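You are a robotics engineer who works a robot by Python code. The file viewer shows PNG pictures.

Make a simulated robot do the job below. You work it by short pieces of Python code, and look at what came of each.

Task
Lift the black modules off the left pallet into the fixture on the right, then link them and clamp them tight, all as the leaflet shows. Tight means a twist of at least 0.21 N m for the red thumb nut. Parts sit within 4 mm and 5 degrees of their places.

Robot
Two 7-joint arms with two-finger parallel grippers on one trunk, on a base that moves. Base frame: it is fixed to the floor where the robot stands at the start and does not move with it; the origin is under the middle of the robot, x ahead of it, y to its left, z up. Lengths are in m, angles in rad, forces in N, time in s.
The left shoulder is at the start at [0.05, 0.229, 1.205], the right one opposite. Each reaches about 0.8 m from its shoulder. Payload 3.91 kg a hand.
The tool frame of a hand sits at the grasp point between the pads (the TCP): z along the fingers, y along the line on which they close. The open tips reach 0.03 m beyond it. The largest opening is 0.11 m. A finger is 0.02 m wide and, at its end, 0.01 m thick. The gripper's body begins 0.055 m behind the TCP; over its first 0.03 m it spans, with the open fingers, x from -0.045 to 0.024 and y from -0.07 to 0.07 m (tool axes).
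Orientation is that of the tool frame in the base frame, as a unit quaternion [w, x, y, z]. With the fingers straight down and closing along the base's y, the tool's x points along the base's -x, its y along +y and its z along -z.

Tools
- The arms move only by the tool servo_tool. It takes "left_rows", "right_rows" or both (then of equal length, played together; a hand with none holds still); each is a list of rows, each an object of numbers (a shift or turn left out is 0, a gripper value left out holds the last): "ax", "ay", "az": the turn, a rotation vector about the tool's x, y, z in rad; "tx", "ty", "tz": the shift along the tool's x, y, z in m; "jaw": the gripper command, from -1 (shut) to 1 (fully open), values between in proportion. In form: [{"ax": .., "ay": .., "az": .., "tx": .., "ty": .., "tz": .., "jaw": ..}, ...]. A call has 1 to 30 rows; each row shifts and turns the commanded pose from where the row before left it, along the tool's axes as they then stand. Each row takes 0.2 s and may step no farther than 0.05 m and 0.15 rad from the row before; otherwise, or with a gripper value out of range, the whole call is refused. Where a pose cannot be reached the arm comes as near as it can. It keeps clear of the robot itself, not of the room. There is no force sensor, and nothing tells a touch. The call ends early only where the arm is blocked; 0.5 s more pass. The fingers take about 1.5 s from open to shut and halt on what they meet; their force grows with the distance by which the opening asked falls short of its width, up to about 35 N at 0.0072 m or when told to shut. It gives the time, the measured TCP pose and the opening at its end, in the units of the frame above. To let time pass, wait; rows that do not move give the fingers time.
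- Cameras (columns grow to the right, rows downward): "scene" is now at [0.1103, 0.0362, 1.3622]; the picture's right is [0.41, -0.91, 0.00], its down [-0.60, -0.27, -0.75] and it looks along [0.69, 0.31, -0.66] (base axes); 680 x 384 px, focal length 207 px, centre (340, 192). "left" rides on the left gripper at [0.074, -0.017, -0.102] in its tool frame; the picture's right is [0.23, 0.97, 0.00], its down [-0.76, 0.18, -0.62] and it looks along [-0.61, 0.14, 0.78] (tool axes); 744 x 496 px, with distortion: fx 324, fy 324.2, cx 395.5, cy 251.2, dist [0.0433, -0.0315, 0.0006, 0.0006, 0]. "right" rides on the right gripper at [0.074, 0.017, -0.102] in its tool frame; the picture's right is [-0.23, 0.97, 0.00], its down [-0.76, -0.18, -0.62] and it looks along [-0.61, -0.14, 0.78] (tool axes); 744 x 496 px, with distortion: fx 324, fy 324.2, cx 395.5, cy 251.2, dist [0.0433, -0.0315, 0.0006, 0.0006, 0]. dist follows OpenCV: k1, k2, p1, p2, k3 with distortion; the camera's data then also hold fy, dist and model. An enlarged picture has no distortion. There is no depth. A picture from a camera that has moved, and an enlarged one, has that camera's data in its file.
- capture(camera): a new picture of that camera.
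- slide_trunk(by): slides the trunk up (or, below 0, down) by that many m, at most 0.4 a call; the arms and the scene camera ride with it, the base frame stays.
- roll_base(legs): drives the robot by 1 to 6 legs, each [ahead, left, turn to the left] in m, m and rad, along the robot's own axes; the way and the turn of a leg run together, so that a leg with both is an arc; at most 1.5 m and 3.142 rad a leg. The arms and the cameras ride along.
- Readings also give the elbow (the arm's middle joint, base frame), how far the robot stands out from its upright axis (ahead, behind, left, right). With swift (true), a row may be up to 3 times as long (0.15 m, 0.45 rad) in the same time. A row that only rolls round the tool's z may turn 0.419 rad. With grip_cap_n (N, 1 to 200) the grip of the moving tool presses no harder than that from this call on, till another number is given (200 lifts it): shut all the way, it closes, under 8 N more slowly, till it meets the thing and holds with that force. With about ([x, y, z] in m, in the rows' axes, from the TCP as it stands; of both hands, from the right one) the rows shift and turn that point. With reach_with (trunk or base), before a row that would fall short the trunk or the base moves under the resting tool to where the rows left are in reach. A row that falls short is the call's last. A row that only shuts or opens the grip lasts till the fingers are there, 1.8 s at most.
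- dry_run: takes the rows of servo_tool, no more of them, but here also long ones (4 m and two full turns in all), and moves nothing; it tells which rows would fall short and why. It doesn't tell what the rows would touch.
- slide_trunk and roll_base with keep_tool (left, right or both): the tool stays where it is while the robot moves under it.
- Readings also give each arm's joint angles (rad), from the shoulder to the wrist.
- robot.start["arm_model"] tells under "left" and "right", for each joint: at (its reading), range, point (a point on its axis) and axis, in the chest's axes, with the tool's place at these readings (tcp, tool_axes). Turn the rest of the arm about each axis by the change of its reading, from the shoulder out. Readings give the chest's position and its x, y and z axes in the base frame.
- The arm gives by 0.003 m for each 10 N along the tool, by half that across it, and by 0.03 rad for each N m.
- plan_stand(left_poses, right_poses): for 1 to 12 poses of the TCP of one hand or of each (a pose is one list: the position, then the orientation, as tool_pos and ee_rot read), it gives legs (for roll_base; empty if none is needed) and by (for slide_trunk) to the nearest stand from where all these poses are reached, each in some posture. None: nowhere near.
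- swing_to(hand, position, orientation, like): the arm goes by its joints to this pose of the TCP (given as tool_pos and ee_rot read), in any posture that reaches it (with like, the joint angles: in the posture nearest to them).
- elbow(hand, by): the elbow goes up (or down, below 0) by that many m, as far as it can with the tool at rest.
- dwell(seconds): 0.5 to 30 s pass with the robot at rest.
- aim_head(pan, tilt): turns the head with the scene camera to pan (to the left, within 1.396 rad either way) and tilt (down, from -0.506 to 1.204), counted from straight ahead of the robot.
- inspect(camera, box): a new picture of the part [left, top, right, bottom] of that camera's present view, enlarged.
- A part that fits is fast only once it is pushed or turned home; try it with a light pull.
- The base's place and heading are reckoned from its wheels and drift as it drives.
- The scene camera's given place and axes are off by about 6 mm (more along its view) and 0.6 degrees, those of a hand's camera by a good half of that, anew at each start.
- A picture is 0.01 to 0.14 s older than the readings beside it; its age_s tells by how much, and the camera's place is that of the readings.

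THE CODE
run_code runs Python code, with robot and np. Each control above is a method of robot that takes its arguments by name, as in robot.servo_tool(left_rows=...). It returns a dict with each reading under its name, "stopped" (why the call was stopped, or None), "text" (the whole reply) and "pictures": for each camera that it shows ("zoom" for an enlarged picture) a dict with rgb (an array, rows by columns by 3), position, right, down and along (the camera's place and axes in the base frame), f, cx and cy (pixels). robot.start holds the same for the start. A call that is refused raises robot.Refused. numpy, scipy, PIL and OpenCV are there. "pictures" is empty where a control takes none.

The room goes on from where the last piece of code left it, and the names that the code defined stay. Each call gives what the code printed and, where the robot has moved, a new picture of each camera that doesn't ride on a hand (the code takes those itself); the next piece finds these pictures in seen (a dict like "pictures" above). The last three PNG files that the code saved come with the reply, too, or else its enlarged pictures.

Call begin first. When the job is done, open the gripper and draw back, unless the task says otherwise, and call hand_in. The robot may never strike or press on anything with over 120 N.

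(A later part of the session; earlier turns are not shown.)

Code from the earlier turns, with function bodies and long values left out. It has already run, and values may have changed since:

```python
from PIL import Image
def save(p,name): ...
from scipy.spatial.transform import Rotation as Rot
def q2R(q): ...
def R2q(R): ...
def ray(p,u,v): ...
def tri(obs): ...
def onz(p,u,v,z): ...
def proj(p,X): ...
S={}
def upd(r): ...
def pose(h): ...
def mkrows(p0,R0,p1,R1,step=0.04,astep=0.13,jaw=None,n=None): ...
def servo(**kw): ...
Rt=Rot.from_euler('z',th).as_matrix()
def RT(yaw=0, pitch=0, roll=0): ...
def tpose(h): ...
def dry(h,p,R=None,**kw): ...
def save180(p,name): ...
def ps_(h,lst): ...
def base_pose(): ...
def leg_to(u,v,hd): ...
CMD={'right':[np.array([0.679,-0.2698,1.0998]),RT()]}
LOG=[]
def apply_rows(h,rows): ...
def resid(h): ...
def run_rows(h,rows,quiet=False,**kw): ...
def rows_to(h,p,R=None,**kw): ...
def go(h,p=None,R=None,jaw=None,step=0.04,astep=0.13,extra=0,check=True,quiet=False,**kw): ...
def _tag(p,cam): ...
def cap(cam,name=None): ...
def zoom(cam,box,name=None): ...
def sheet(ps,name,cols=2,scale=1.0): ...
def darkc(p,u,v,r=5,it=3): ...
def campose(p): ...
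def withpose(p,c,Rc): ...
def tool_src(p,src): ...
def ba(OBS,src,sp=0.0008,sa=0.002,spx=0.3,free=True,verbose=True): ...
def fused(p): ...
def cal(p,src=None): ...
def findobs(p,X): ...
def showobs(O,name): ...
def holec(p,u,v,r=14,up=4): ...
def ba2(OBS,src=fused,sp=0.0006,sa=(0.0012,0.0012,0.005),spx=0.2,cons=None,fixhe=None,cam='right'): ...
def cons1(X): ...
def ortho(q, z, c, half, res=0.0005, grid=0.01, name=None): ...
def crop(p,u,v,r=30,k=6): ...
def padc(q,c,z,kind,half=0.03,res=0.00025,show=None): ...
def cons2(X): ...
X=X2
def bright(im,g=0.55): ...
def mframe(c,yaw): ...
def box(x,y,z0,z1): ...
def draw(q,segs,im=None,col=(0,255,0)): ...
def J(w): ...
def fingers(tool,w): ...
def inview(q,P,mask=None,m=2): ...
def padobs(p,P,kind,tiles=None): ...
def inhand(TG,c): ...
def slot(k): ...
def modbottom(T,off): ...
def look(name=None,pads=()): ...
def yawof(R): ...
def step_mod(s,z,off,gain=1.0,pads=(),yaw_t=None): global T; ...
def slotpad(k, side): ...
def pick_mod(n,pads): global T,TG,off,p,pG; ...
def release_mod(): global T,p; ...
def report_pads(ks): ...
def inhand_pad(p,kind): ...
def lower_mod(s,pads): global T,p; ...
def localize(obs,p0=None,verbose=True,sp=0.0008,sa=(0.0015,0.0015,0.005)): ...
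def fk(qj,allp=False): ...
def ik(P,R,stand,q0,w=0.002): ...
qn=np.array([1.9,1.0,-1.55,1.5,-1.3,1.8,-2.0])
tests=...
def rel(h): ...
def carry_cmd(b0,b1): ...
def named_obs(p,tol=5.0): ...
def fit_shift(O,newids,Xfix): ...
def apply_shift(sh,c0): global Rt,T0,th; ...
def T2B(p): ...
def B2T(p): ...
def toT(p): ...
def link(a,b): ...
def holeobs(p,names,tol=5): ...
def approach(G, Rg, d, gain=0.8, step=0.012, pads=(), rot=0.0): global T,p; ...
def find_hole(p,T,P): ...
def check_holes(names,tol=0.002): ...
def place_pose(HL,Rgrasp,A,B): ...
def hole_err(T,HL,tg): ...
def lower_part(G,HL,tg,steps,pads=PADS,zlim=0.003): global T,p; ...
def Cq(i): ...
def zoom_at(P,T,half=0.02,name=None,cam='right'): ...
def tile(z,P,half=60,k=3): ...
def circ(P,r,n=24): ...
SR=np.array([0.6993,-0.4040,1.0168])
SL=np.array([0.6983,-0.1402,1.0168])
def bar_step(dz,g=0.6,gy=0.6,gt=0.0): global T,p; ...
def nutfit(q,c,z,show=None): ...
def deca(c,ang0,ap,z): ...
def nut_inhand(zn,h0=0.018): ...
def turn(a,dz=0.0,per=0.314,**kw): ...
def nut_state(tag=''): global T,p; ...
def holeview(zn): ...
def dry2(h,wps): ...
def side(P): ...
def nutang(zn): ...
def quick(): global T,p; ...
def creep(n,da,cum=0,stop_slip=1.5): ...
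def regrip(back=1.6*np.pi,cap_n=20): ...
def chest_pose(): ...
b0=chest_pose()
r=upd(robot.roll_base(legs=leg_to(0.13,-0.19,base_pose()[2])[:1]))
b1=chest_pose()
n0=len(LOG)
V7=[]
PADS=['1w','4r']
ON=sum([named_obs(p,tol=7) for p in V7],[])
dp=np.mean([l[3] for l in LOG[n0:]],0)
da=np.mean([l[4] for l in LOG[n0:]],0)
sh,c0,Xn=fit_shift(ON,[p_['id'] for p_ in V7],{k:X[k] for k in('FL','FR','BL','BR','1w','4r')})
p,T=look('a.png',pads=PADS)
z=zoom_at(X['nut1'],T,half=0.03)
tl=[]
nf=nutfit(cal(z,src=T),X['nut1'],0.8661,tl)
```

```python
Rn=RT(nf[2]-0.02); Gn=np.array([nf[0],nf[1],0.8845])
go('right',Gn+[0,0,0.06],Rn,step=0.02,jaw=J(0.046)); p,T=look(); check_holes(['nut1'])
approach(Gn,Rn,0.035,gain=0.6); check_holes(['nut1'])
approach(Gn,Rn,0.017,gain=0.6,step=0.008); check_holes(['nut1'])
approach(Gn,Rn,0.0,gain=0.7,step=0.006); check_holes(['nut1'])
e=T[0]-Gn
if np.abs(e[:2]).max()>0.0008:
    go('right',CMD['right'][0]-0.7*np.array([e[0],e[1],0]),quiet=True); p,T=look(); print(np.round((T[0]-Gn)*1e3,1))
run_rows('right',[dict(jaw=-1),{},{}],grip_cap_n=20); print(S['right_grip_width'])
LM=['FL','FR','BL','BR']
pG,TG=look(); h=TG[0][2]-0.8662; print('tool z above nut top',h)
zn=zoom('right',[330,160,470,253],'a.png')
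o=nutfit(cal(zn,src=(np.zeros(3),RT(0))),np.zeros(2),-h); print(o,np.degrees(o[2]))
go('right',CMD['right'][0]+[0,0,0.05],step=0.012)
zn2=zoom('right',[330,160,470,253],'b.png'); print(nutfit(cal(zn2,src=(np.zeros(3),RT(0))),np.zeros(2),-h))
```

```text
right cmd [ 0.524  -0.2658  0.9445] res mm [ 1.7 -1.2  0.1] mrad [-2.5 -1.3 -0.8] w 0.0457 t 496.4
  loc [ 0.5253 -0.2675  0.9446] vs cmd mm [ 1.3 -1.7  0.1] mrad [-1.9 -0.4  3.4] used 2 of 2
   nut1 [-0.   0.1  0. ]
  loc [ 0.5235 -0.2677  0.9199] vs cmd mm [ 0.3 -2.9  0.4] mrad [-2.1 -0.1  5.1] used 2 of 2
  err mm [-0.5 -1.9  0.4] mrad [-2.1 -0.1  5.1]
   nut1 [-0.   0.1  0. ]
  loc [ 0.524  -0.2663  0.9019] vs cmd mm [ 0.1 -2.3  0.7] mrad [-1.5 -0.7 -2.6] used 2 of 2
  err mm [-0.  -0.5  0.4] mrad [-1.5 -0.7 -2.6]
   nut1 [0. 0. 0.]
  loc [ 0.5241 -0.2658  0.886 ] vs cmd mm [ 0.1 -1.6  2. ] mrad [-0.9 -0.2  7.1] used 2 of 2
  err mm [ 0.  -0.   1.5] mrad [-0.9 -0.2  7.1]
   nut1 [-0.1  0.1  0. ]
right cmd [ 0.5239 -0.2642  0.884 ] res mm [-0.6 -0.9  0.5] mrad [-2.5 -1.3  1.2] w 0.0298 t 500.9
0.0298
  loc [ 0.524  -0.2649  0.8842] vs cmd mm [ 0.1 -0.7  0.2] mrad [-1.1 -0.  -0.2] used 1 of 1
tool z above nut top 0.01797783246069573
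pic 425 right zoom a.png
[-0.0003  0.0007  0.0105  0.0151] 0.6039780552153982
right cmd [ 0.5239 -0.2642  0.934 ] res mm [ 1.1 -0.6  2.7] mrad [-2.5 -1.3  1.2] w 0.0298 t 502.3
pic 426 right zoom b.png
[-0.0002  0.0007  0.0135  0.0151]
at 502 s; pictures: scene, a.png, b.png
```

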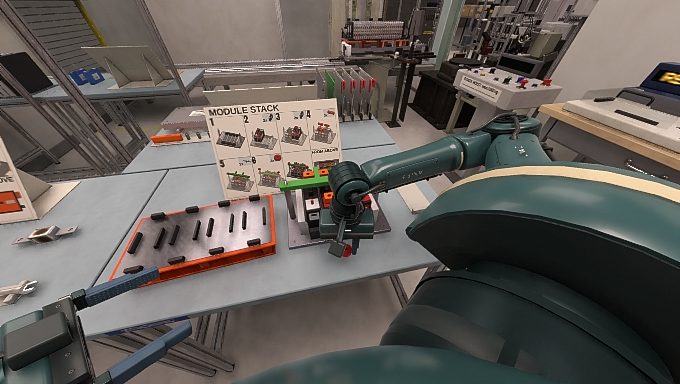

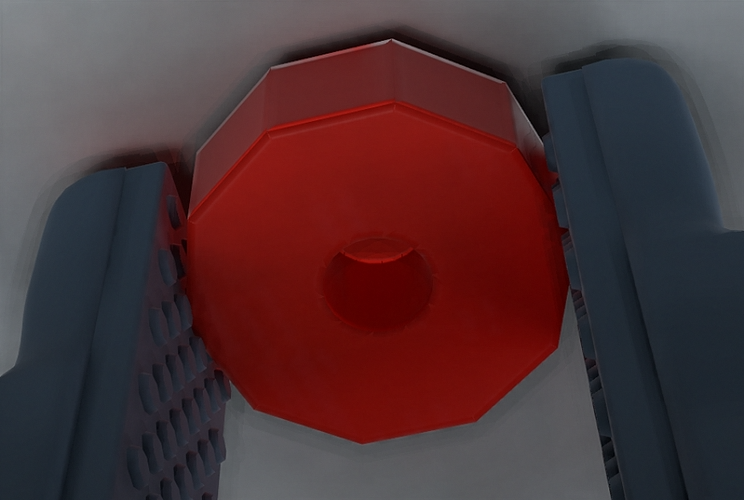

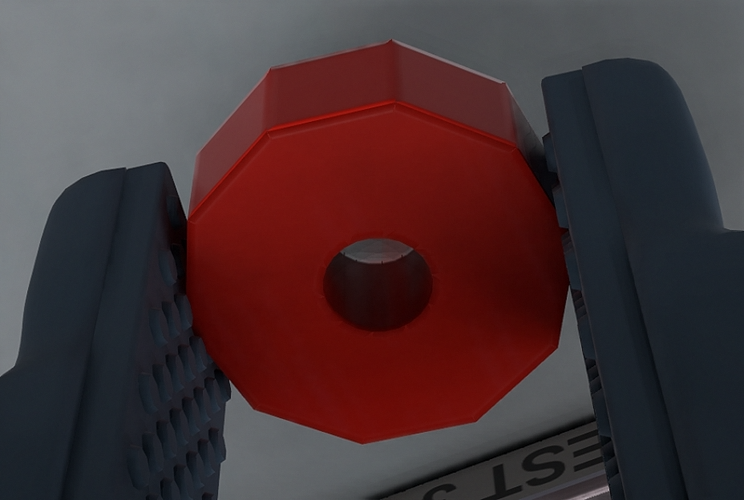

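```python
NH=np.array([0.00025,0.0007,0.0180]); HL=np.array([NH])
go('right',[0.53,-0.25,1.09],step=0.025)
Rg=RT(0.78); tgt=np.array([SL[0],SL[1],1.0168+0.016]); G=tgt-Rg@NH; print(G)
go('right',[0.62,-0.19,1.095],RT(0.4),step=0.03)
go('right',G+[0,0,0.033],Rg,step=0.02); print(S['right_joint angles'])
p,T=look('a.png',pads=PADS); print(np.round(hole_err(T,HL,(tgt,))*1e3,1))
z=zoom('right',[335,110,475,250]); q=cal(z,src=T)
Image.fromarray(draw(q,circ(SL,0.003)+circ(SL-[0,0,0.017],0.004),bright(z['rgb'],0.8),(0,0,255))).save('b.png')
pl=cap('left'); Image.fromarray(side(SL)).save('c.png')
```

```text
right cmd [ 0.53 -0.25  1.09] res mm [-0.7  0.5  0.5] mrad [-2.5 -1.3  1.2] w 0.0298 t 504.1
[ 0.699  -0.1405  1.0508]
right cmd [ 0.62  -0.19   1.095] res mm [-1.1 -1.6 -0.1] mrad [-0.1 -4.   5.1] w 0.0298 t 505.5
right cmd [ 0.699  -0.1405  1.0838] res mm [0.7 0.5 1.1] mrad [-3.9 -0.7  3.6] w 0.0298 t 507.0
[1.501, 0.798, -1.276, 1.569, -1.625, 1.817, -2.62]
pic 427 right a.png
  loc [ 0.6985 -0.1401  1.0842] vs cmd mm [-0.4  0.4  0.4] mrad [-2.3  0.2  2.9] used 1 of 2
[[-0.4  0.4 33.4]]
at 507 s; pictures: scene, a.png, b.png, c.png
```

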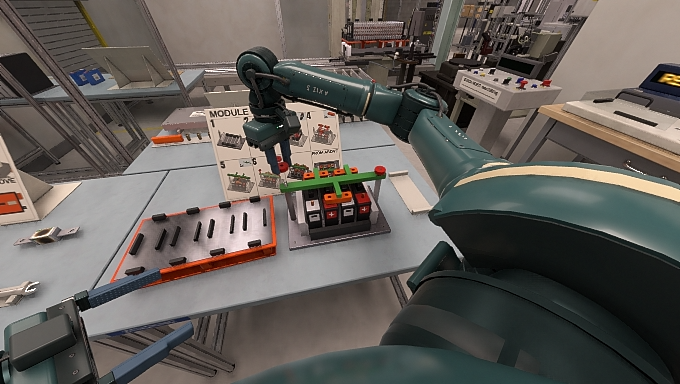

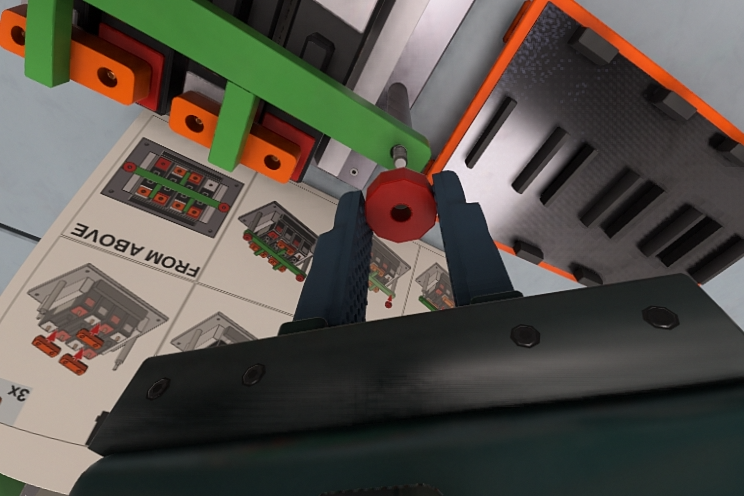

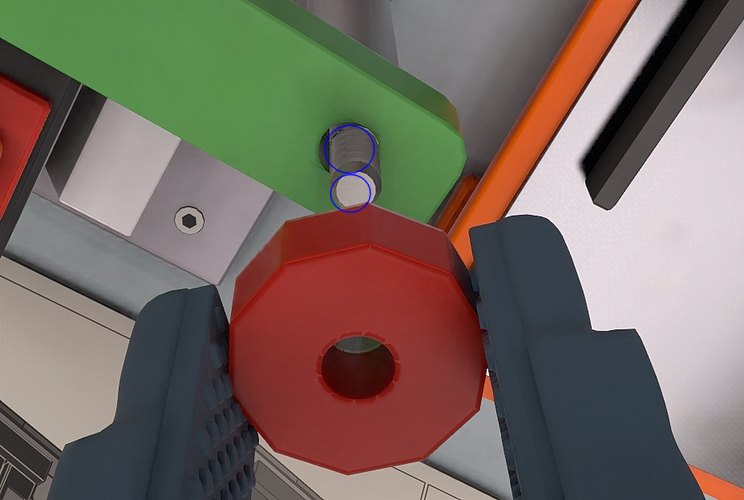

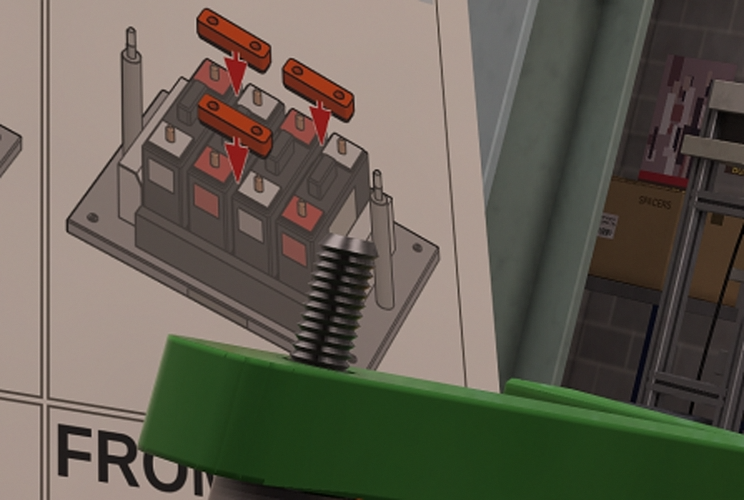

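```python
ob=holeobs(p,['BL'])+[(z,SL,355.5,189,0.8)]
T=localize(ob,p); print(np.round(hole_err(T,HL,(tgt,))*1e3,1))
def holec2(p,u,v,r):
    # whole hole (pin included) = hull of the non-orange patch
    return holec(p,u,v,r)
for n,P in dict(k1=X['1r'],k2=X['2w'],k3=X['3r']).items():
    P=P.copy();P[2]=0.9852; hh=find_hole(p,T,P); print(n,None if hh is None else np.round((hh-P)*1e3,1))
    if hh is not None: X[n]=hh
LM=['BL','k1','k2','k3']
lower_part(G,HL,(tgt,),[(0.012,0.6),(0.004,0.5)],pads=(),zlim=0.0025)
for i in range(4):
    E=hole_err(T,HL,(tgt,))
    if np.abs(E[0,:2]).max()<0.0005: break
    lower_part(G,HL,(tgt,),[(0.003,0.5)],pads=(),zlim=0.0025)
save(p,'a.png')
def side(P,dz=0.0):
    u,v=proj(pl,[P[0],P[1],1.010+dz])[0]; z=zoom('left',[u-42,v-28,u+42,v+28]); return z['rgb'][::-1,::-1]
Image.fromarray(side(SL,0.005)).save('c.png')
```

```text
loc [ 0.6996 -0.1405  1.0841] vs cmd mm [0.6 0.1 0.3] mrad [-2.   1.9  5.3] used 2 of 2
[[ 0.6  0.  33.3]]
k1 [ 1.8 -0.6  0. ]
k2 [ 1.9 -0.5  0. ]
k3 [1.4 0.5 0. ]
  loc [ 0.6985 -0.1415  1.0639] vs cmd mm [-0.2 -1.   1.1] mrad [-3.6 -0.6 10.3] used 4 of 4
 dz 0.012 holes mm [[-0.5, -1.0, 13.1]] read [-0.9 -0.  -0.2]
  loc [ 0.7004 -0.1417  1.0561] vs cmd mm [ 1.6 -1.6  1.3] mrad [-2.9 -1.   9.2] used 3 of 3
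 dz 0.004 holes mm [[1.5, -1.2, 5.3]] read [1.4 0.  0.3]
  loc [ 0.6999 -0.1409  1.0552] vs cmd mm [ 1.8 -1.4  1.4] mrad [-3.9 -1.4 10.4] used 3 of 3
 dz 0.003 holes mm [[1.0, -0.4, 4.4]] read [ 1.7 -0.5  0.3]
  loc [ 0.6988 -0.1404  1.0548] vs cmd mm [ 1.1 -1.2  1. ] mrad [-4.1 -1.  10. ] used 3 of 3
 dz 0.003 holes mm [[-0.2, 0.0, 4.0]] read [-0.8  0.8  1. ]
at 510 s; pictures: scene, a.png, c.png
```

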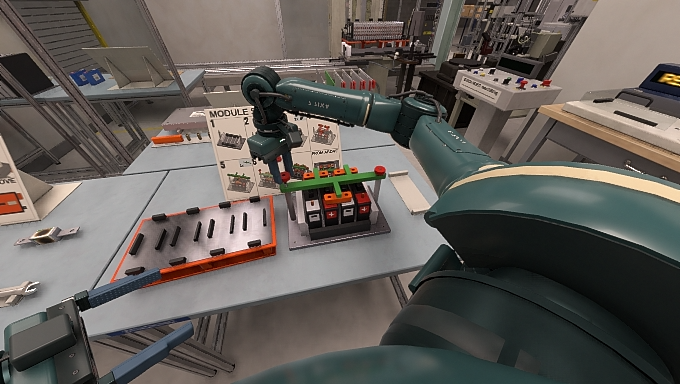

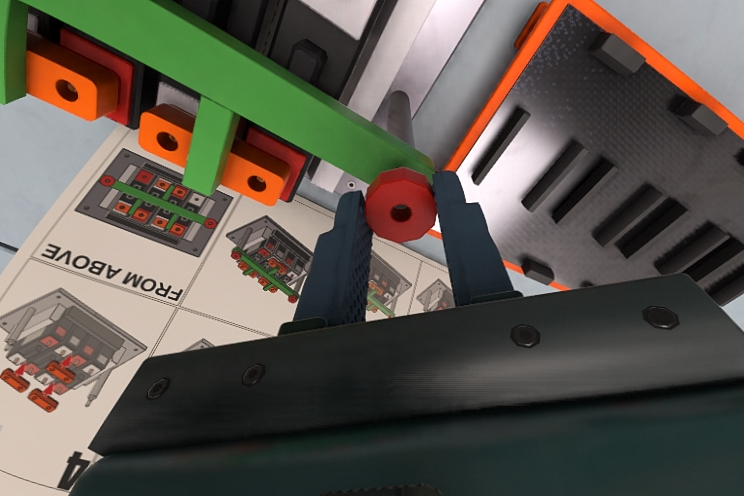

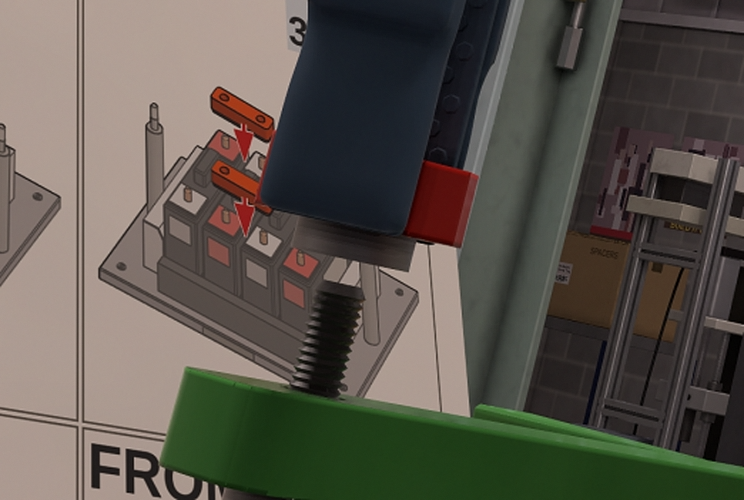

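```python
go('right',CMD['right'][0]+[0.0004,0.0006,0],quiet=True); p,T=look()
ims=[side(SL,0.005)]
for dz in(0.0,-0.003,-0.006,-0.009):
    ok=lower_part(G,HL,(tgt,),[(dz,0.0)],pads=(),zlim=0.0028)
    if not ok: break
ims.append(side(SL,0.005)); sheet(ims,'c.png')
```

```text
loc [ 0.6983 -0.1401  1.0547] vs cmd mm [ 0.2 -1.4  0.9] mrad [-4.4 -0.3  9.4] used 4 of 4
  loc [ 0.6983 -0.1391  1.0529] vs cmd mm [ 0.2 -0.5  2.1] mrad [-4.3 -1.1 10.2] used 4 of 4
 dz 0.0 holes mm [[-0.7, 1.4, 2.1]] read [0.6 0.1 1.3]
  loc [ 0.6986 -0.1393  1.0506] vs cmd mm [ 0.5 -0.7  2.8] mrad [-3.1 -1.7 10.2] used 3 of 3
 dz -0.003 holes mm [[-0.4, 1.1, -0.2]] read [-0.1 -0.2  2.1]
  loc [ 0.6988 -0.1398  1.0466] vs cmd mm [ 0.7 -1.2  1.8] mrad [-4.7 -1.2  9.4] used 3 of 3
 dz -0.006 holes mm [[-0.2, 0.6, -4.2]] read [-0.3 -1.3  0.8]
  loc [ 0.699  -0.1396  1.0438] vs cmd mm [ 0.9 -1.   2. ] mrad [-4.5 -1.4  7.4] used 2 of 3
 dz -0.009 holes mm [[0.0, 0.9, -7.0]] read [-0.8 -0.1  2.1]
at 513 s; pictures: scene, c.png
```

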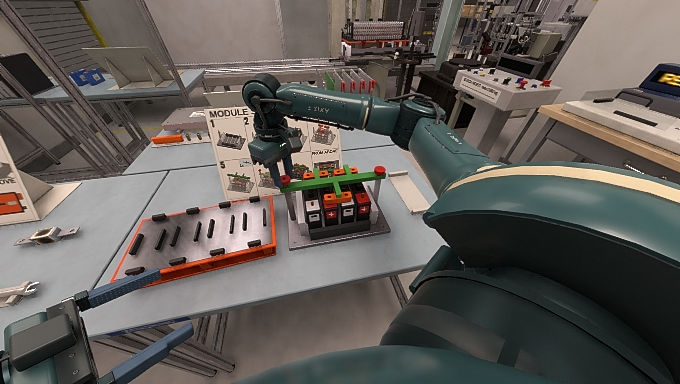

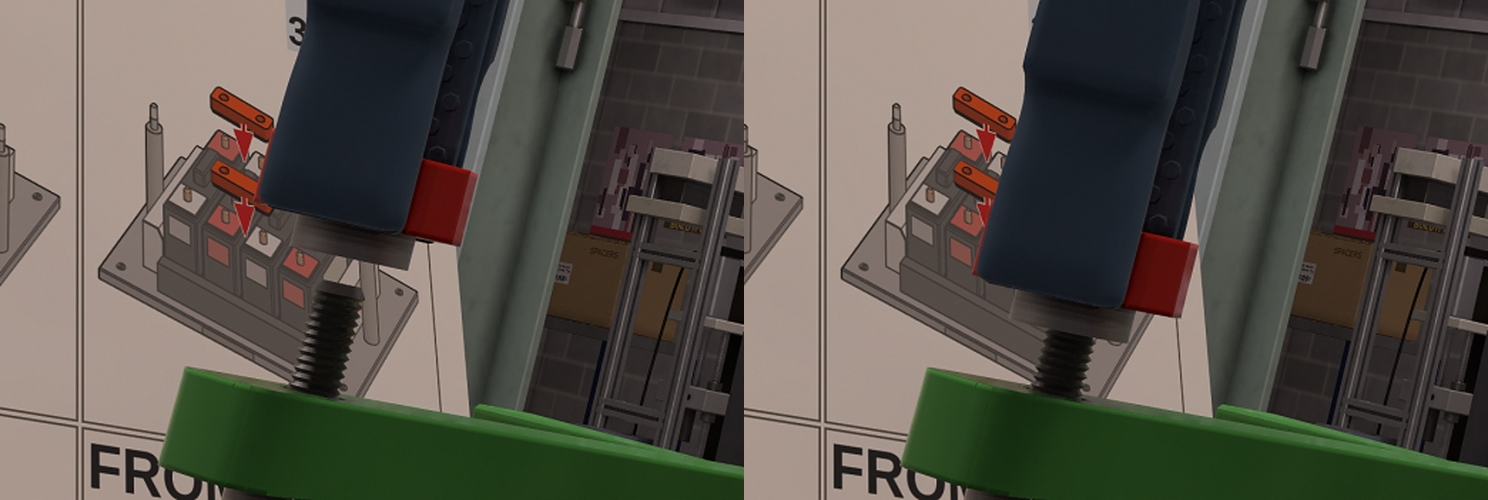

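```python
LM=['FL','BL','FR','k1','k2','k3']
Z=[];ims=[]
for a,d in((0.4*np.pi,0.003),(0.4*np.pi,0.002),(0.4*np.pi,0.0005),(0.4*np.pi,0.0003)):
    r=turn(a,d)
    if r.get('bad'): break
    Z.append(nut_state()); ims.append(side(SL))
sheet([holeview(z_) for z_ in Z],'a.png',cols=4); sheet(ims,'c.png')
```

```text
right cmd [ 0.6981 -0.1386  1.0388] res mm [ 0.8 -1.4  2.1] mrad [ 0.9  1.8 -3.1] w 0.0298 t 514.4
  loc [ 0.6981 -0.1401  1.0407] vs cmd mm [ 0.1 -1.5  1.9] mrad [-1.3  2.   0.4] used 2 of 4
   toolz 1.0407 cmdz 1.0388 readz 1.0409 nut-in-hand [-0.23  0.61] ang -17.3 ap 15.08 lag -0.4 j7 -1.361 w 0.0298
right cmd [ 0.6981 -0.1386  1.0368] res mm [ 0.3 -2.1  3.8] mrad [-1.9  3.5  1.7] w 0.0298 t 516.2
  loc [ 0.698  -0.1405  1.0392] vs cmd mm [-0.1 -1.9  2.4] mrad [-1.1  2.6 10.9] used 2 of 3
   toolz 1.0392 cmdz 1.0368 readz 1.0406 nut-in-hand [-2.29  1.92] ang -16.9 ap 17.00 lag -10.9 j7 -0.113 w 0.0298
right cmd [ 0.6981 -0.1386  1.0363] res mm [-0.2 -1.8  4.1] mrad [ 2.3  1.7 -0.5] w 0.0298 t 518.1
  loc [ 0.6993 -0.1395  1.0382] vs cmd mm [ 1.3 -0.9  1.9] mrad [1.7 0.8 2.5] used 1 of 1
   toolz 1.0382 cmdz 1.0363 readz 1.0404 nut-in-hand [-0.28  0.68] ang -17.7 ap 15.04 lag -2.5 j7 1.145 w 0.0298
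right cmd [ 0.6981 -0.1386  1.036 ] res mm [0.5 0.1 2.7] mrad [ 2.9 -2.8 -1.2] w 0.0298 t 519.9
  loc [ 0.6982 -0.1396  1.0386] vs cmd mm [ 0.1 -1.   2.6] mrad [ 1.  -1.9  5.1] used 2 of 2
   toolz 1.0386 cmdz 1.0360 readz 1.0387 nut-in-hand [-2.56 -1.24] ang -17.2 ap 17.46 lag -5.1 j7 2.395 w 0.0298
at 520 s; pictures: scene, a.png, c.png
```

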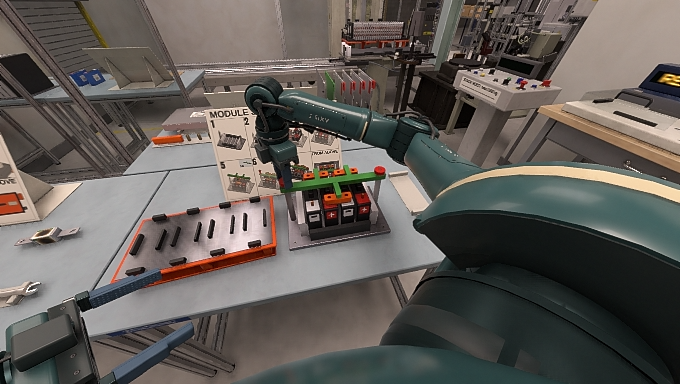

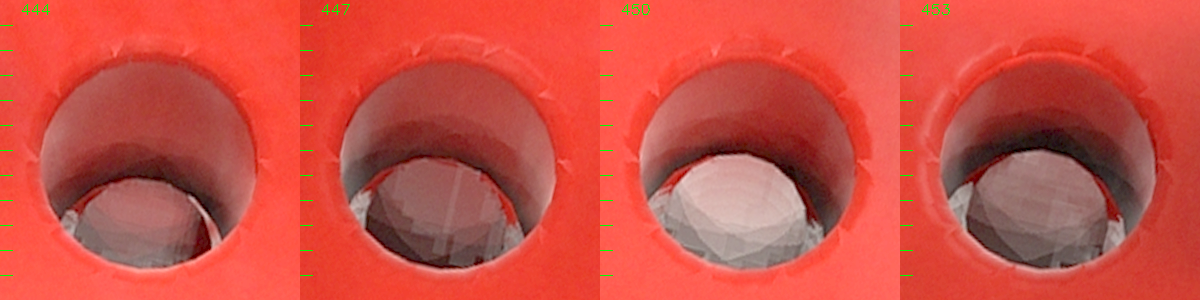

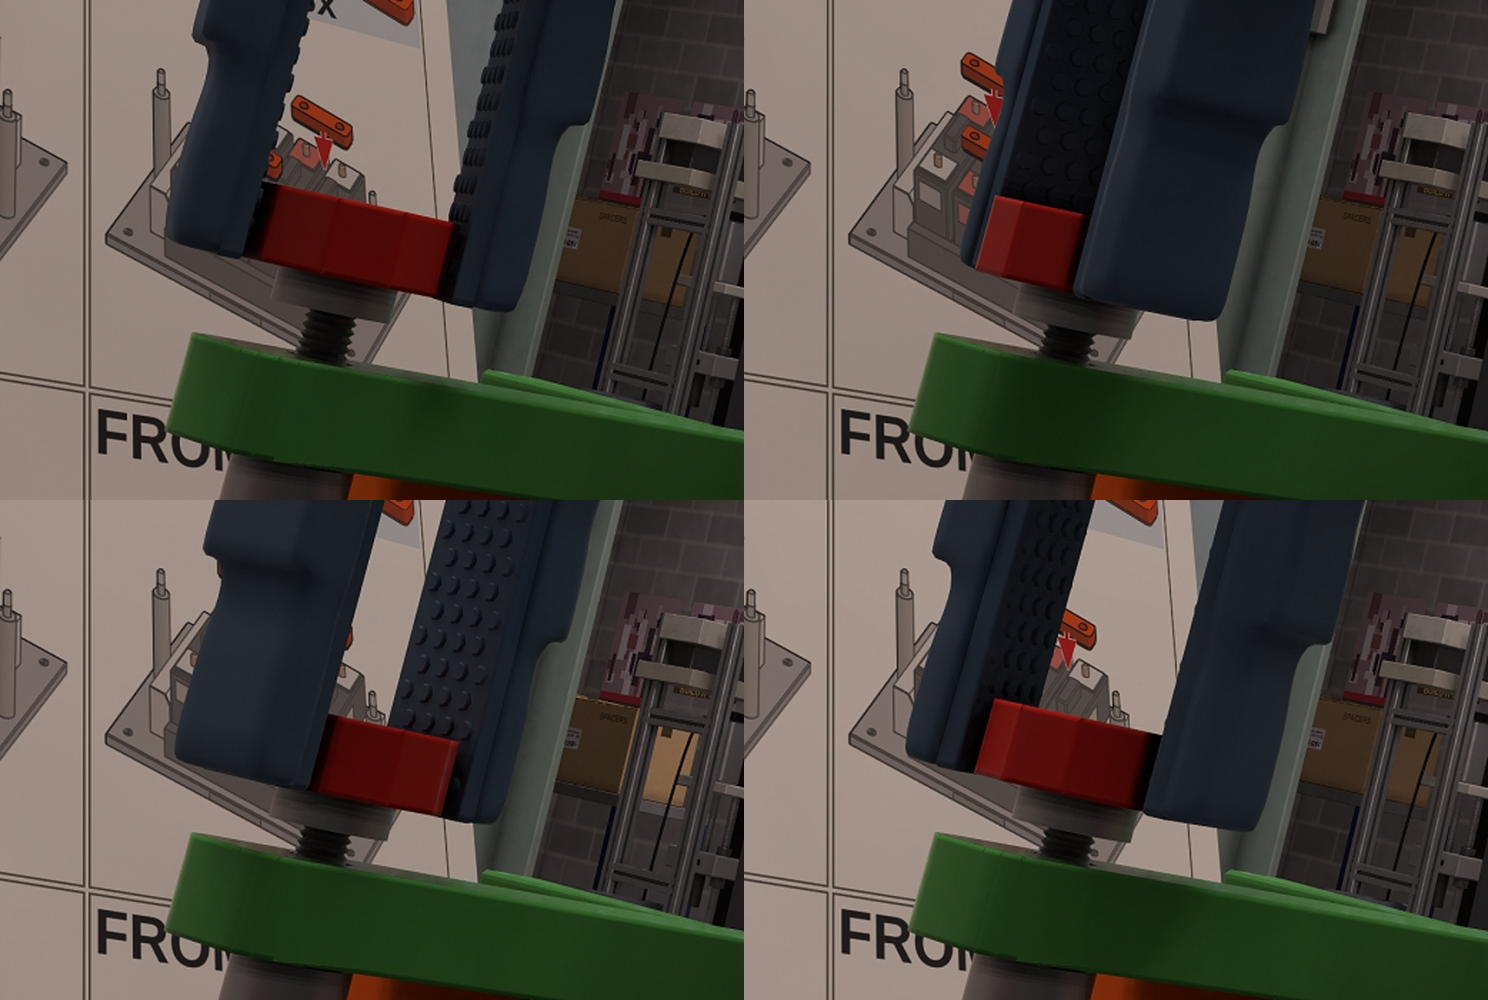

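```python
ims=[]
for k in range(3):
    run_rows('right',[dict(jaw=J(0.040)),{}],quiet=True)
    if k==0: go('right',CMD['right'][0]+[0,-0.0005,0.0013],quiet=True)
    turn(-1.6*np.pi,per=0.4,quiet=True)
    run_rows('right',[dict(jaw=-1),{}],grip_cap_n=20,quiet=True)
    s=quick(); print('gripped',{k_:round(float(v),4) for k_,v in s.items() if k_ not in('zn','p')}, nutang(s['zn'])[:2])
    r=turn(1.6*np.pi,0.001,per=0.3); s=quick(); print('end',{k_:round(float(v),4) for k_,v in s.items() if k_ not in('zn','p')}); ims.append(side(SL))
    if r.get('bad'): break
sheet(ims,'c.png')
```

```text
gripped {'ang': 0.1832, 'lag': 10.0147, 'rl': 0.8589, 'j7': -2.618, 'w': 0.0296, 'n': 4.0, 'z': 1.0385} [0.0009 0.0006]
right cmd [ 0.6981 -0.1391  1.0363] res mm [ 0.  -0.7  0.9] mrad [ 0.  -2.8  1.4] w 0.0296 t 530.6
end {'ang': 0.1015, 'lag': 6.1845, 'rl': 1.3782, 'j7': 2.391, 'w': 0.0296, 'n': 2.0, 'z': 1.0372}
gripped {'ang': 0.1005, 'lag': 10.6813, 'rl': 3.6449, 'j7': -2.618, 'w': 0.0299, 'n': 4.0, 'z': 1.0371} [0.0007 0.0005]
right cmd [ 0.6981 -0.1391  1.0353] res mm [-0.2 -0.4  0.5] mrad [ 0.  -0.  -1.2] w 0.0299 t 541.2
end {'ang': 0.0967, 'lag': -0.9148, 'rl': -1.164, 'j7': 2.4, 'w': 0.0299, 'n': 2.0, 'z': 1.0357}
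gripped {'ang': 35.9724, 'lag': 9.5211, 'rl': 0.8589, 'j7': -2.62, 'w': 0.0302, 'n': 3.0, 'z': 1.0362} [0.0001 0.0005]
right cmd [ 0.6981 -0.1391  1.0343] res mm [ 1.  -1.   0.4] mrad [ 4.2  1.5 -1.2] w 0.0302 t 551.6
end {'ang': 35.8846, 'lag': 0.5546, 'rl': -1.164, 'j7': 2.395, 'w': 0.0302, 'n': 2.0, 'z': 1.0352}
at 552 s; pictures: scene, c.png
```

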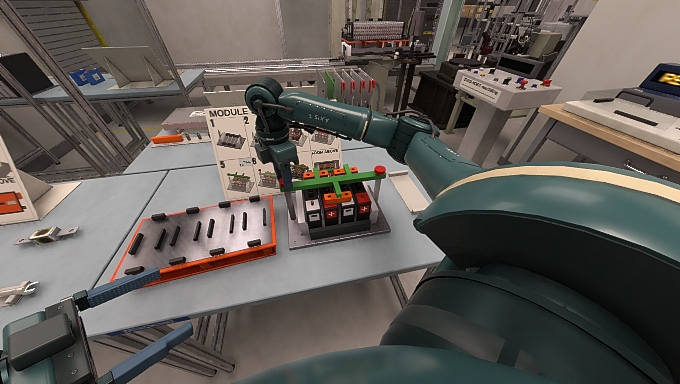

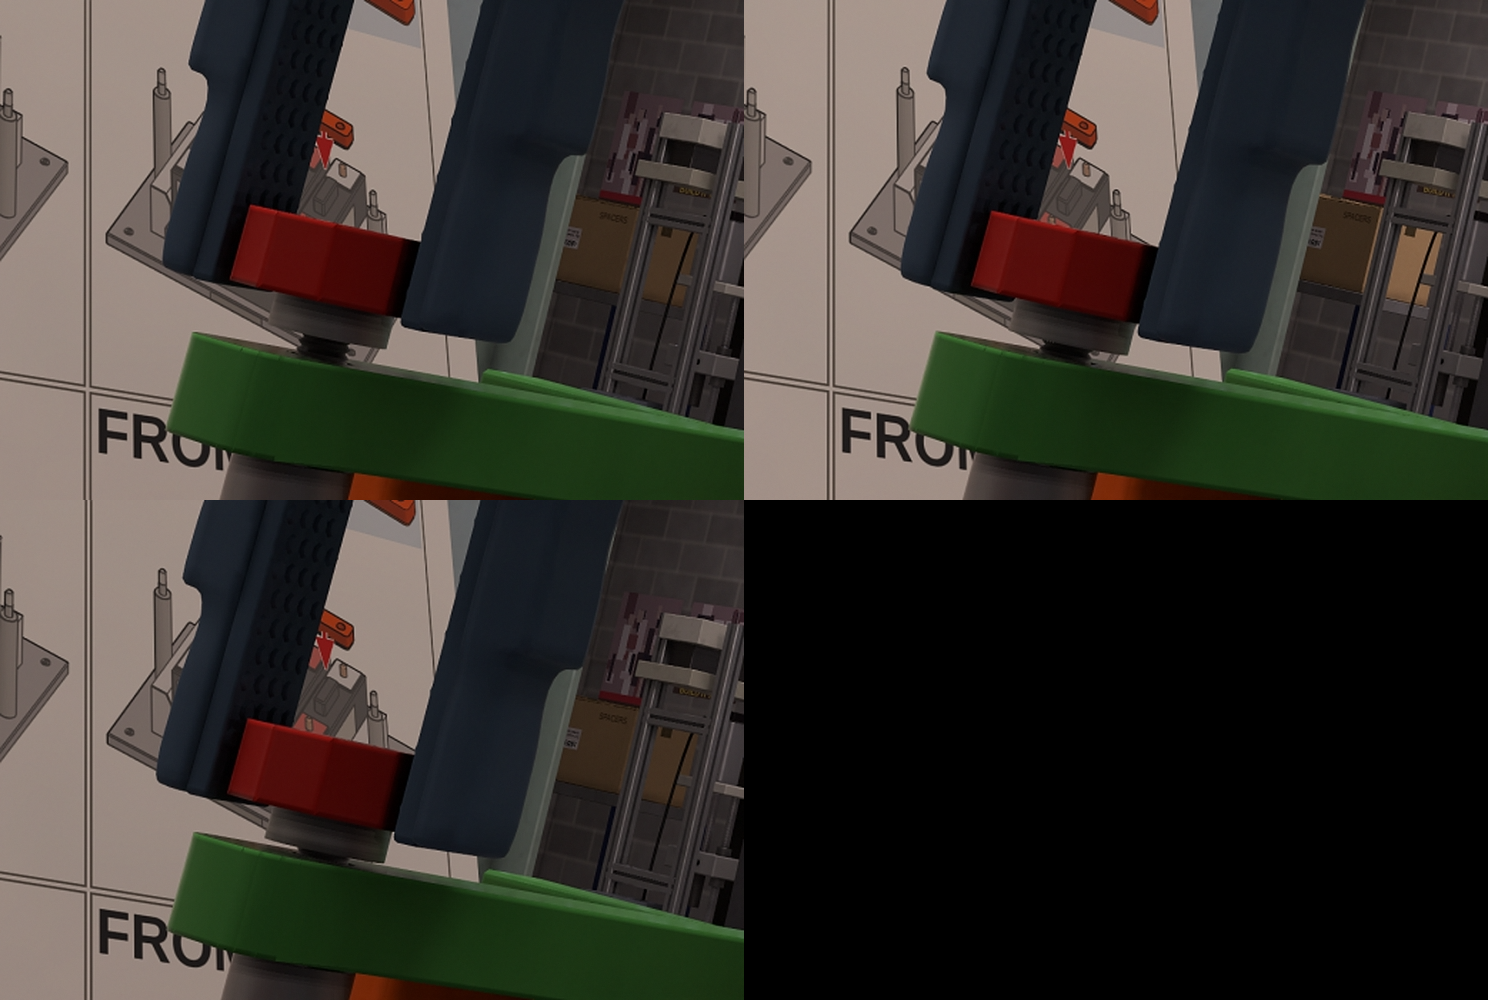

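```python
run_rows('right',[dict(jaw=J(0.040)),{}],quiet=True); go('right',CMD['right'][0]+[0,0,0.0003],quiet=True)
regrip()
s=creep(33,0.15,stop_slip=2.0)
sheet([side(SL),s['zn']],'a.png')
```

```text
right cmd [ 0.6981 -0.1391  1.0346] res mm [ 0.7 -1.5  2.4] mrad [ 2.3 -1.6  3.6] w 0.0299 t 557.7
start {'ang': 0.1088, 'lag': 11.2592, 'rl': 3.6449, 'j7': -2.62, 'w': 0.0299, 'n': 4.0, 'z': 1.0364}
0.15 slip -0.1 cam lag 18.0 (n3) read lag 3.3 j7 lag 0 w 0.0299 z 1.0361
0.30 slip -0.1 cam lag 19.1 (n3) read lag 2.9 j7 lag -0 w 0.0299 z 1.0360
0.45 slip -0.2 cam lag 26.5 (n2) read lag 3.4 j7 lag 1 w 0.0299 z 1.0362
0.60 slip -0.0 cam lag 11.5 (n5) read lag -1.6 j7 lag -2 w 0.0299 z 1.0360
0.75 slip -0.1 cam lag 10.8 (n4) read lag 4.6 j7 lag 1 w 0.0299 z 1.0359
0.90 slip -0.0 cam lag 5.5 (n4) read lag -0.3 j7 lag -3 w 0.0299 z 1.0367
1.05 slip -0.1 cam lag 12.8 (n3) read lag -1.5 j7 lag -3 w 0.0299 z 1.0360
1.20 slip -0.0 cam lag -1.3 (n3) read lag 0.3 j7 lag -1 w 0.0299 z 1.0355
1.35 slip -0.3 cam lag 8.5 (n5) read lag -1.8 j7 lag -5 w 0.0299 z 1.0362
1.50 slip -0.2 cam lag 19.3 (n5) read lag 3.5 j7 lag 1 w 0.0299 z 1.0361
1.65 slip -0.2 cam lag 5.1 (n4) read lag -3.0 j7 lag -5 w 0.0299 z 1.0357
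1.80 slip -0.3 cam lag 5.2 (n3) read lag 0.5 j7 lag -1 w 0.0299 z 1.0358
1.95 slip -0.2 cam lag 11.2 (n3) read lag 2.5 j7 lag 4 w 0.0299 z 1.0356
2.10 slip -0.3 cam lag 12.8 (n2) read lag -1.6 j7 lag 0 w 0.0299 z 1.0359
2.25 slip -0.1 cam lag 12.3 (n2) read lag 4.4 j7 lag 4 w 0.0299 z 1.0356
2.40 slip 0.1 cam lag 15.5 (n3) read lag 4.5 j7 lag 5 w 0.0299 z 1.0356
2.55 slip 0.2 cam lag 9.6 (n3) read lag -1.5 j7 lag 2 w 0.0299 z 1.0357
2.70 slip -0.1 cam lag 14.3 (n3) read lag 2.2 j7 lag 5 w 0.0299 z 1.0355
2.85 slip -0.2 cam lag 13.4 (n3) read lag -1.9 j7 lag 1 w 0.0299 z 1.0349
3.00 slip 0.0 cam lag 24.3 (n3) read lag 2.1 j7 lag 6 w 0.0299 z 1.0366
3.15 slip 0.0 cam lag 18.0 (n5) read lag 0.4 j7 lag 5 w 0.0299 z 1.0344
3.30 slip 0.0 cam lag 25.5 (n3) read lag 4.5 j7 lag 10 w 0.0299 z 1.0351
3.45 slip -0.0 cam lag 25.8 (n1) read lag 0.5 j7 lag 8 w 0.0299 z 1.0350
3.60 slip -0.1 cam lag 17.6 (n2) read lag -2.7 j7 lag 4 w 0.0299 z 1.0349
3.75 slip -0.1 cam lag 7.5 (n1) read lag 4.2 j7 lag 11 w 0.0299 z 1.0356
3.90 slip -0.1 cam lag 10.8 (n1) read lag 4.8 j7 lag 9 w 0.0299 z 1.0346
4.05 slip -0.1 cam lag -2.5 (n1) read lag -2.1 j7 lag 4 w 0.0299 z 1.0349
4.20 slip -0.2 cam lag 11.5 (n1) read lag 6.9 j7 lag 13 w 0.0299 z 1.0346
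4.35 slip -0.2 cam lag 11.7 (n2) read lag 6.7 j7 lag 14 w 0.0299 z 1.0346
4.50 slip -0.8 cam lag 24.5 (n3) read lag 6.6 j7 lag 14 w 0.0299 z 1.0351
4.65 slip -0.3 cam lag 18.1 (n3) read lag 5.7 j7 lag 14 w 0.0299 z 1.0350
4.80 slip -0.2 cam lag 3.7 (n3) read lag 1.1 j7 lag 12 w 0.0299 z 1.0350
4.95 slip -0.2 cam lag 3.1 (n3) read lag 2.6 j7 lag 14 w 0.0299 z 1.0348
at 577 s; pictures: scene, a.png
```

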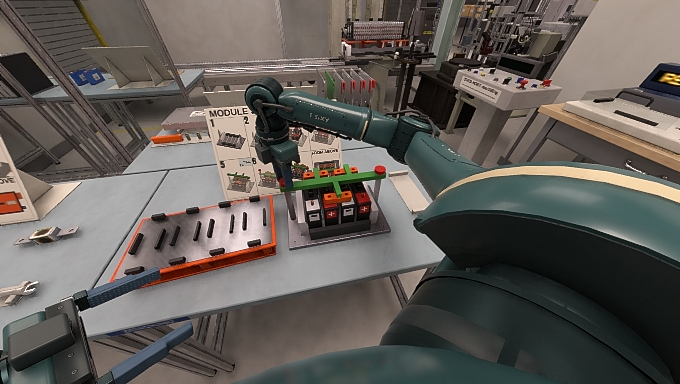

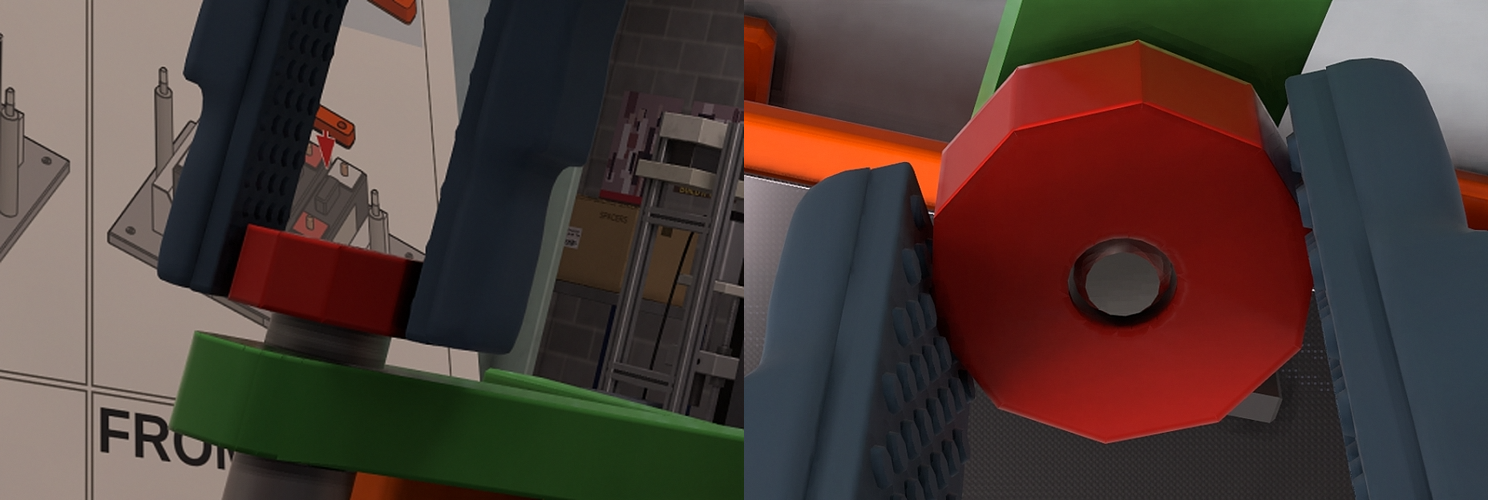

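```python
regrip()
s=creep(34,0.15,stop_slip=2.5)
sheet([side(SL),s['zn']],'a.png')
```

```text
right cmd [ 0.6981 -0.1391  1.0336] res mm [2.7 0.7 2.6] mrad [ 2.4 -1.5  3.1] w 0.0297 t 582.9
start {'ang': 0.0522, 'lag': 12.1554, 'rl': 3.1082, 'j7': -2.698, 'w': 0.0297, 'n': 4.0, 'z': 1.0361}
0.15 slip -0.1 cam lag 15.7 (n5) read lag 6.6 j7 lag 5 w 0.0297 z 1.0359
0.30 slip -0.0 cam lag 9.5 (n4) read lag 0.6 j7 lag 0 w 0.0297 z 1.0360
0.45 slip 0.1 cam lag 29.4 (n2) read lag 3.0 j7 lag 2 w 0.0297 z 1.0357
0.60 slip 0.1 cam lag 14.9 (n4) read lag 2.2 j7 lag 0 w 0.0297 z 1.0355
0.75 slip 0.1 cam lag 6.1 (n5) read lag -1.6 j7 lag -2 w 0.0297 z 1.0351
0.90 slip 0.2 cam lag 19.9 (n1) read lag 2.4 j7 lag 3 w 0.0297 z 1.0352
1.05 slip 0.1 cam lag 9.6 (n6) read lag 0.4 j7 lag 1 w 0.0297 z 1.0345
1.20 slip -0.0 cam lag 16.8 (n1) read lag 1.7 j7 lag 3 w 0.0297 z 1.0351
1.35 slip -0.1 cam lag 6.0 (n3) read lag -0.3 j7 lag -2 w 0.0297 z 1.0362
1.50 slip -0.1 cam lag 20.2 (n4) read lag 3.4 j7 lag 3 w 0.0297 z 1.0359
1.65 slip 0.2 cam lag 13.0 (n5) read lag 2.0 j7 lag 1 w 0.0297 z 1.0361
1.80 slip 0.2 cam lag 15.2 (n4) read lag 8.8 j7 lag 6 w 0.0297 z 1.0359
1.95 slip 0.4 cam lag 8.3 (n3) read lag 4.4 j7 lag 4 w 0.0297 z 1.0356
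2.10 slip 0.4 cam lag 16.3 (n3) read lag 5.1 j7 lag 4 w 0.0297 z 1.0352
2.25 slip 0.2 cam lag 26.0 (n2) read lag 13.7 j7 lag 11 w 0.0297 z 1.0354
2.40 slip 0.7 cam lag 13.3 (n2) read lag 7.8 j7 lag 7 w 0.0297 z 1.0355
2.55 slip 0.8 cam lag 23.7 (n3) read lag 9.1 j7 lag 11 w 0.0297 z 1.0355
2.70 slip 1.0 cam lag 39.2 (n4) read lag 15.1 j7 lag 14 w 0.0297 z 1.0349
2.85 slip 1.3 cam lag 36.1 (n5) read lag 14.9 j7 lag 14 w 0.0297 z 1.0354
3.00 slip 1.6 cam lag 35.1 (n4) read lag 10.6 j7 lag 12 w 0.0297 z 1.0351
3.15 slip 2.5 cam lag 28.6 (n3) read lag 18.7 j7 lag 21 w 0.0298 z 1.0358
3.30 slip 2.6 cam lag 39.4 (n4) read lag 15.0 j7 lag 19 w 0.0298 z 1.0356
at 595 s; pictures: scene, a.png
```

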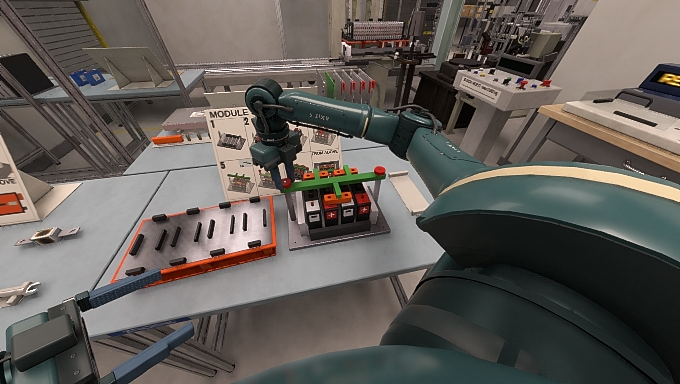

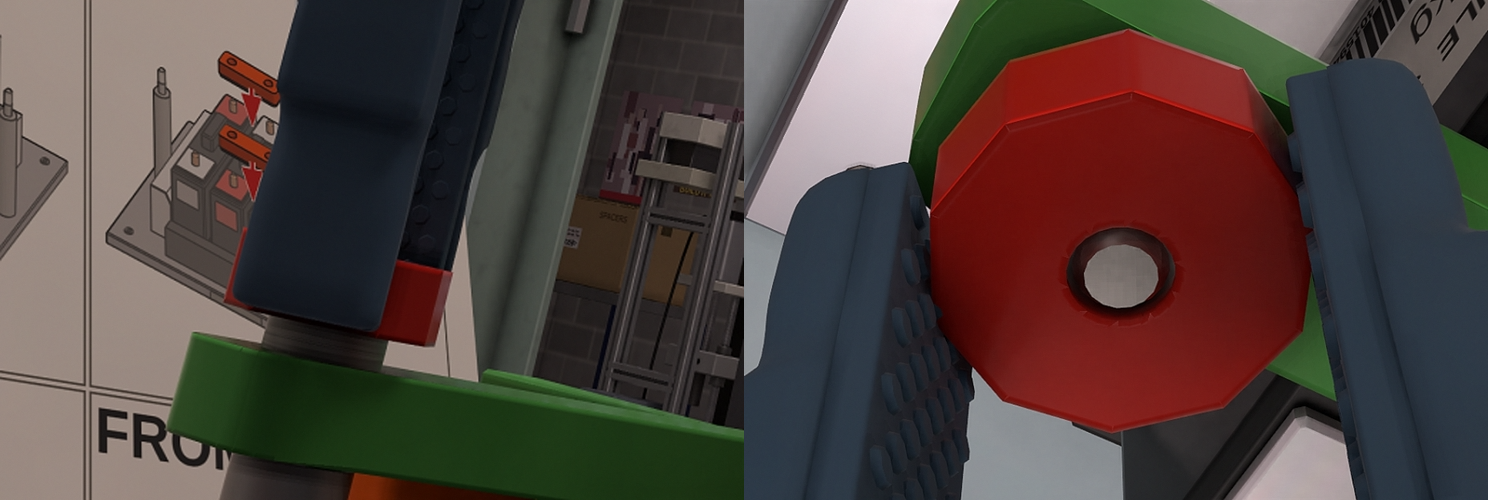

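```python
s=creep(2,0.15,stop_slip=3)
run_rows('right',[dict(jaw=J(0.046)),{}],quiet=True)
go('right',[CMD['right'][0][0],CMD['right'][0][1],1.10],step=0.012)
go('right',[0.70,-0.28,1.10],RT(-1.57))
Rg=RT(-1.57); go('right',[SR[0],SR[1],1.085],Rg)
LM=['FL','FR','BL','BR']
p,T=look('a.png',pads=PADS)
z=zoom_at(np.array([SR[0],SR[1],1.0157]),T,half=0.03); tl=[]
nf=nutfit(cal(z,src=T),SR,1.0157,tl); print(nf,np.degrees(nf[2])); sheet(tl,'b.png',cols=1)
Image.fromarray(side(SL)).save('c.png')
```

```text
start {'ang': 2.666, 'lag': 38.5825, 'rl': 15.0493, 'j7': 0.583, 'w': 0.0298, 'n': 4.0, 'z': 1.0356}
0.15 slip 6.7 cam lag 17.3 (n1) read lag 11.7 j7 lag -7 w 0.0304 z 1.0345
right cmd [ 0.6981 -0.1391  1.1   ] res mm [1.1 0.4 3.5] mrad [-1.7 -6.1  0. ] w 0.0461 t 598.9
right cmd [ 0.7  -0.28  1.1 ] res mm [1.3 0.4 2.5] mrad [-4.  -4.9  3.9] w 0.0461 t 600.9
right cmd [ 0.6993 -0.404   1.085 ] res mm [ 1.1 -1.8  4.8] mrad [-0.5  4.4  3.9] w 0.0461 t 602.2
pic 590 right a.png
  loc [ 0.701  -0.406   1.0885] vs cmd mm [ 1.7 -2.   3.5] mrad [-0.1  1.7  4.7] used 2 of 2
[ 0.6996 -0.4042  0.2177  0.0151] 12.47438228983487
at 602 s; pictures: scene, a.png, b.png, c.png
```

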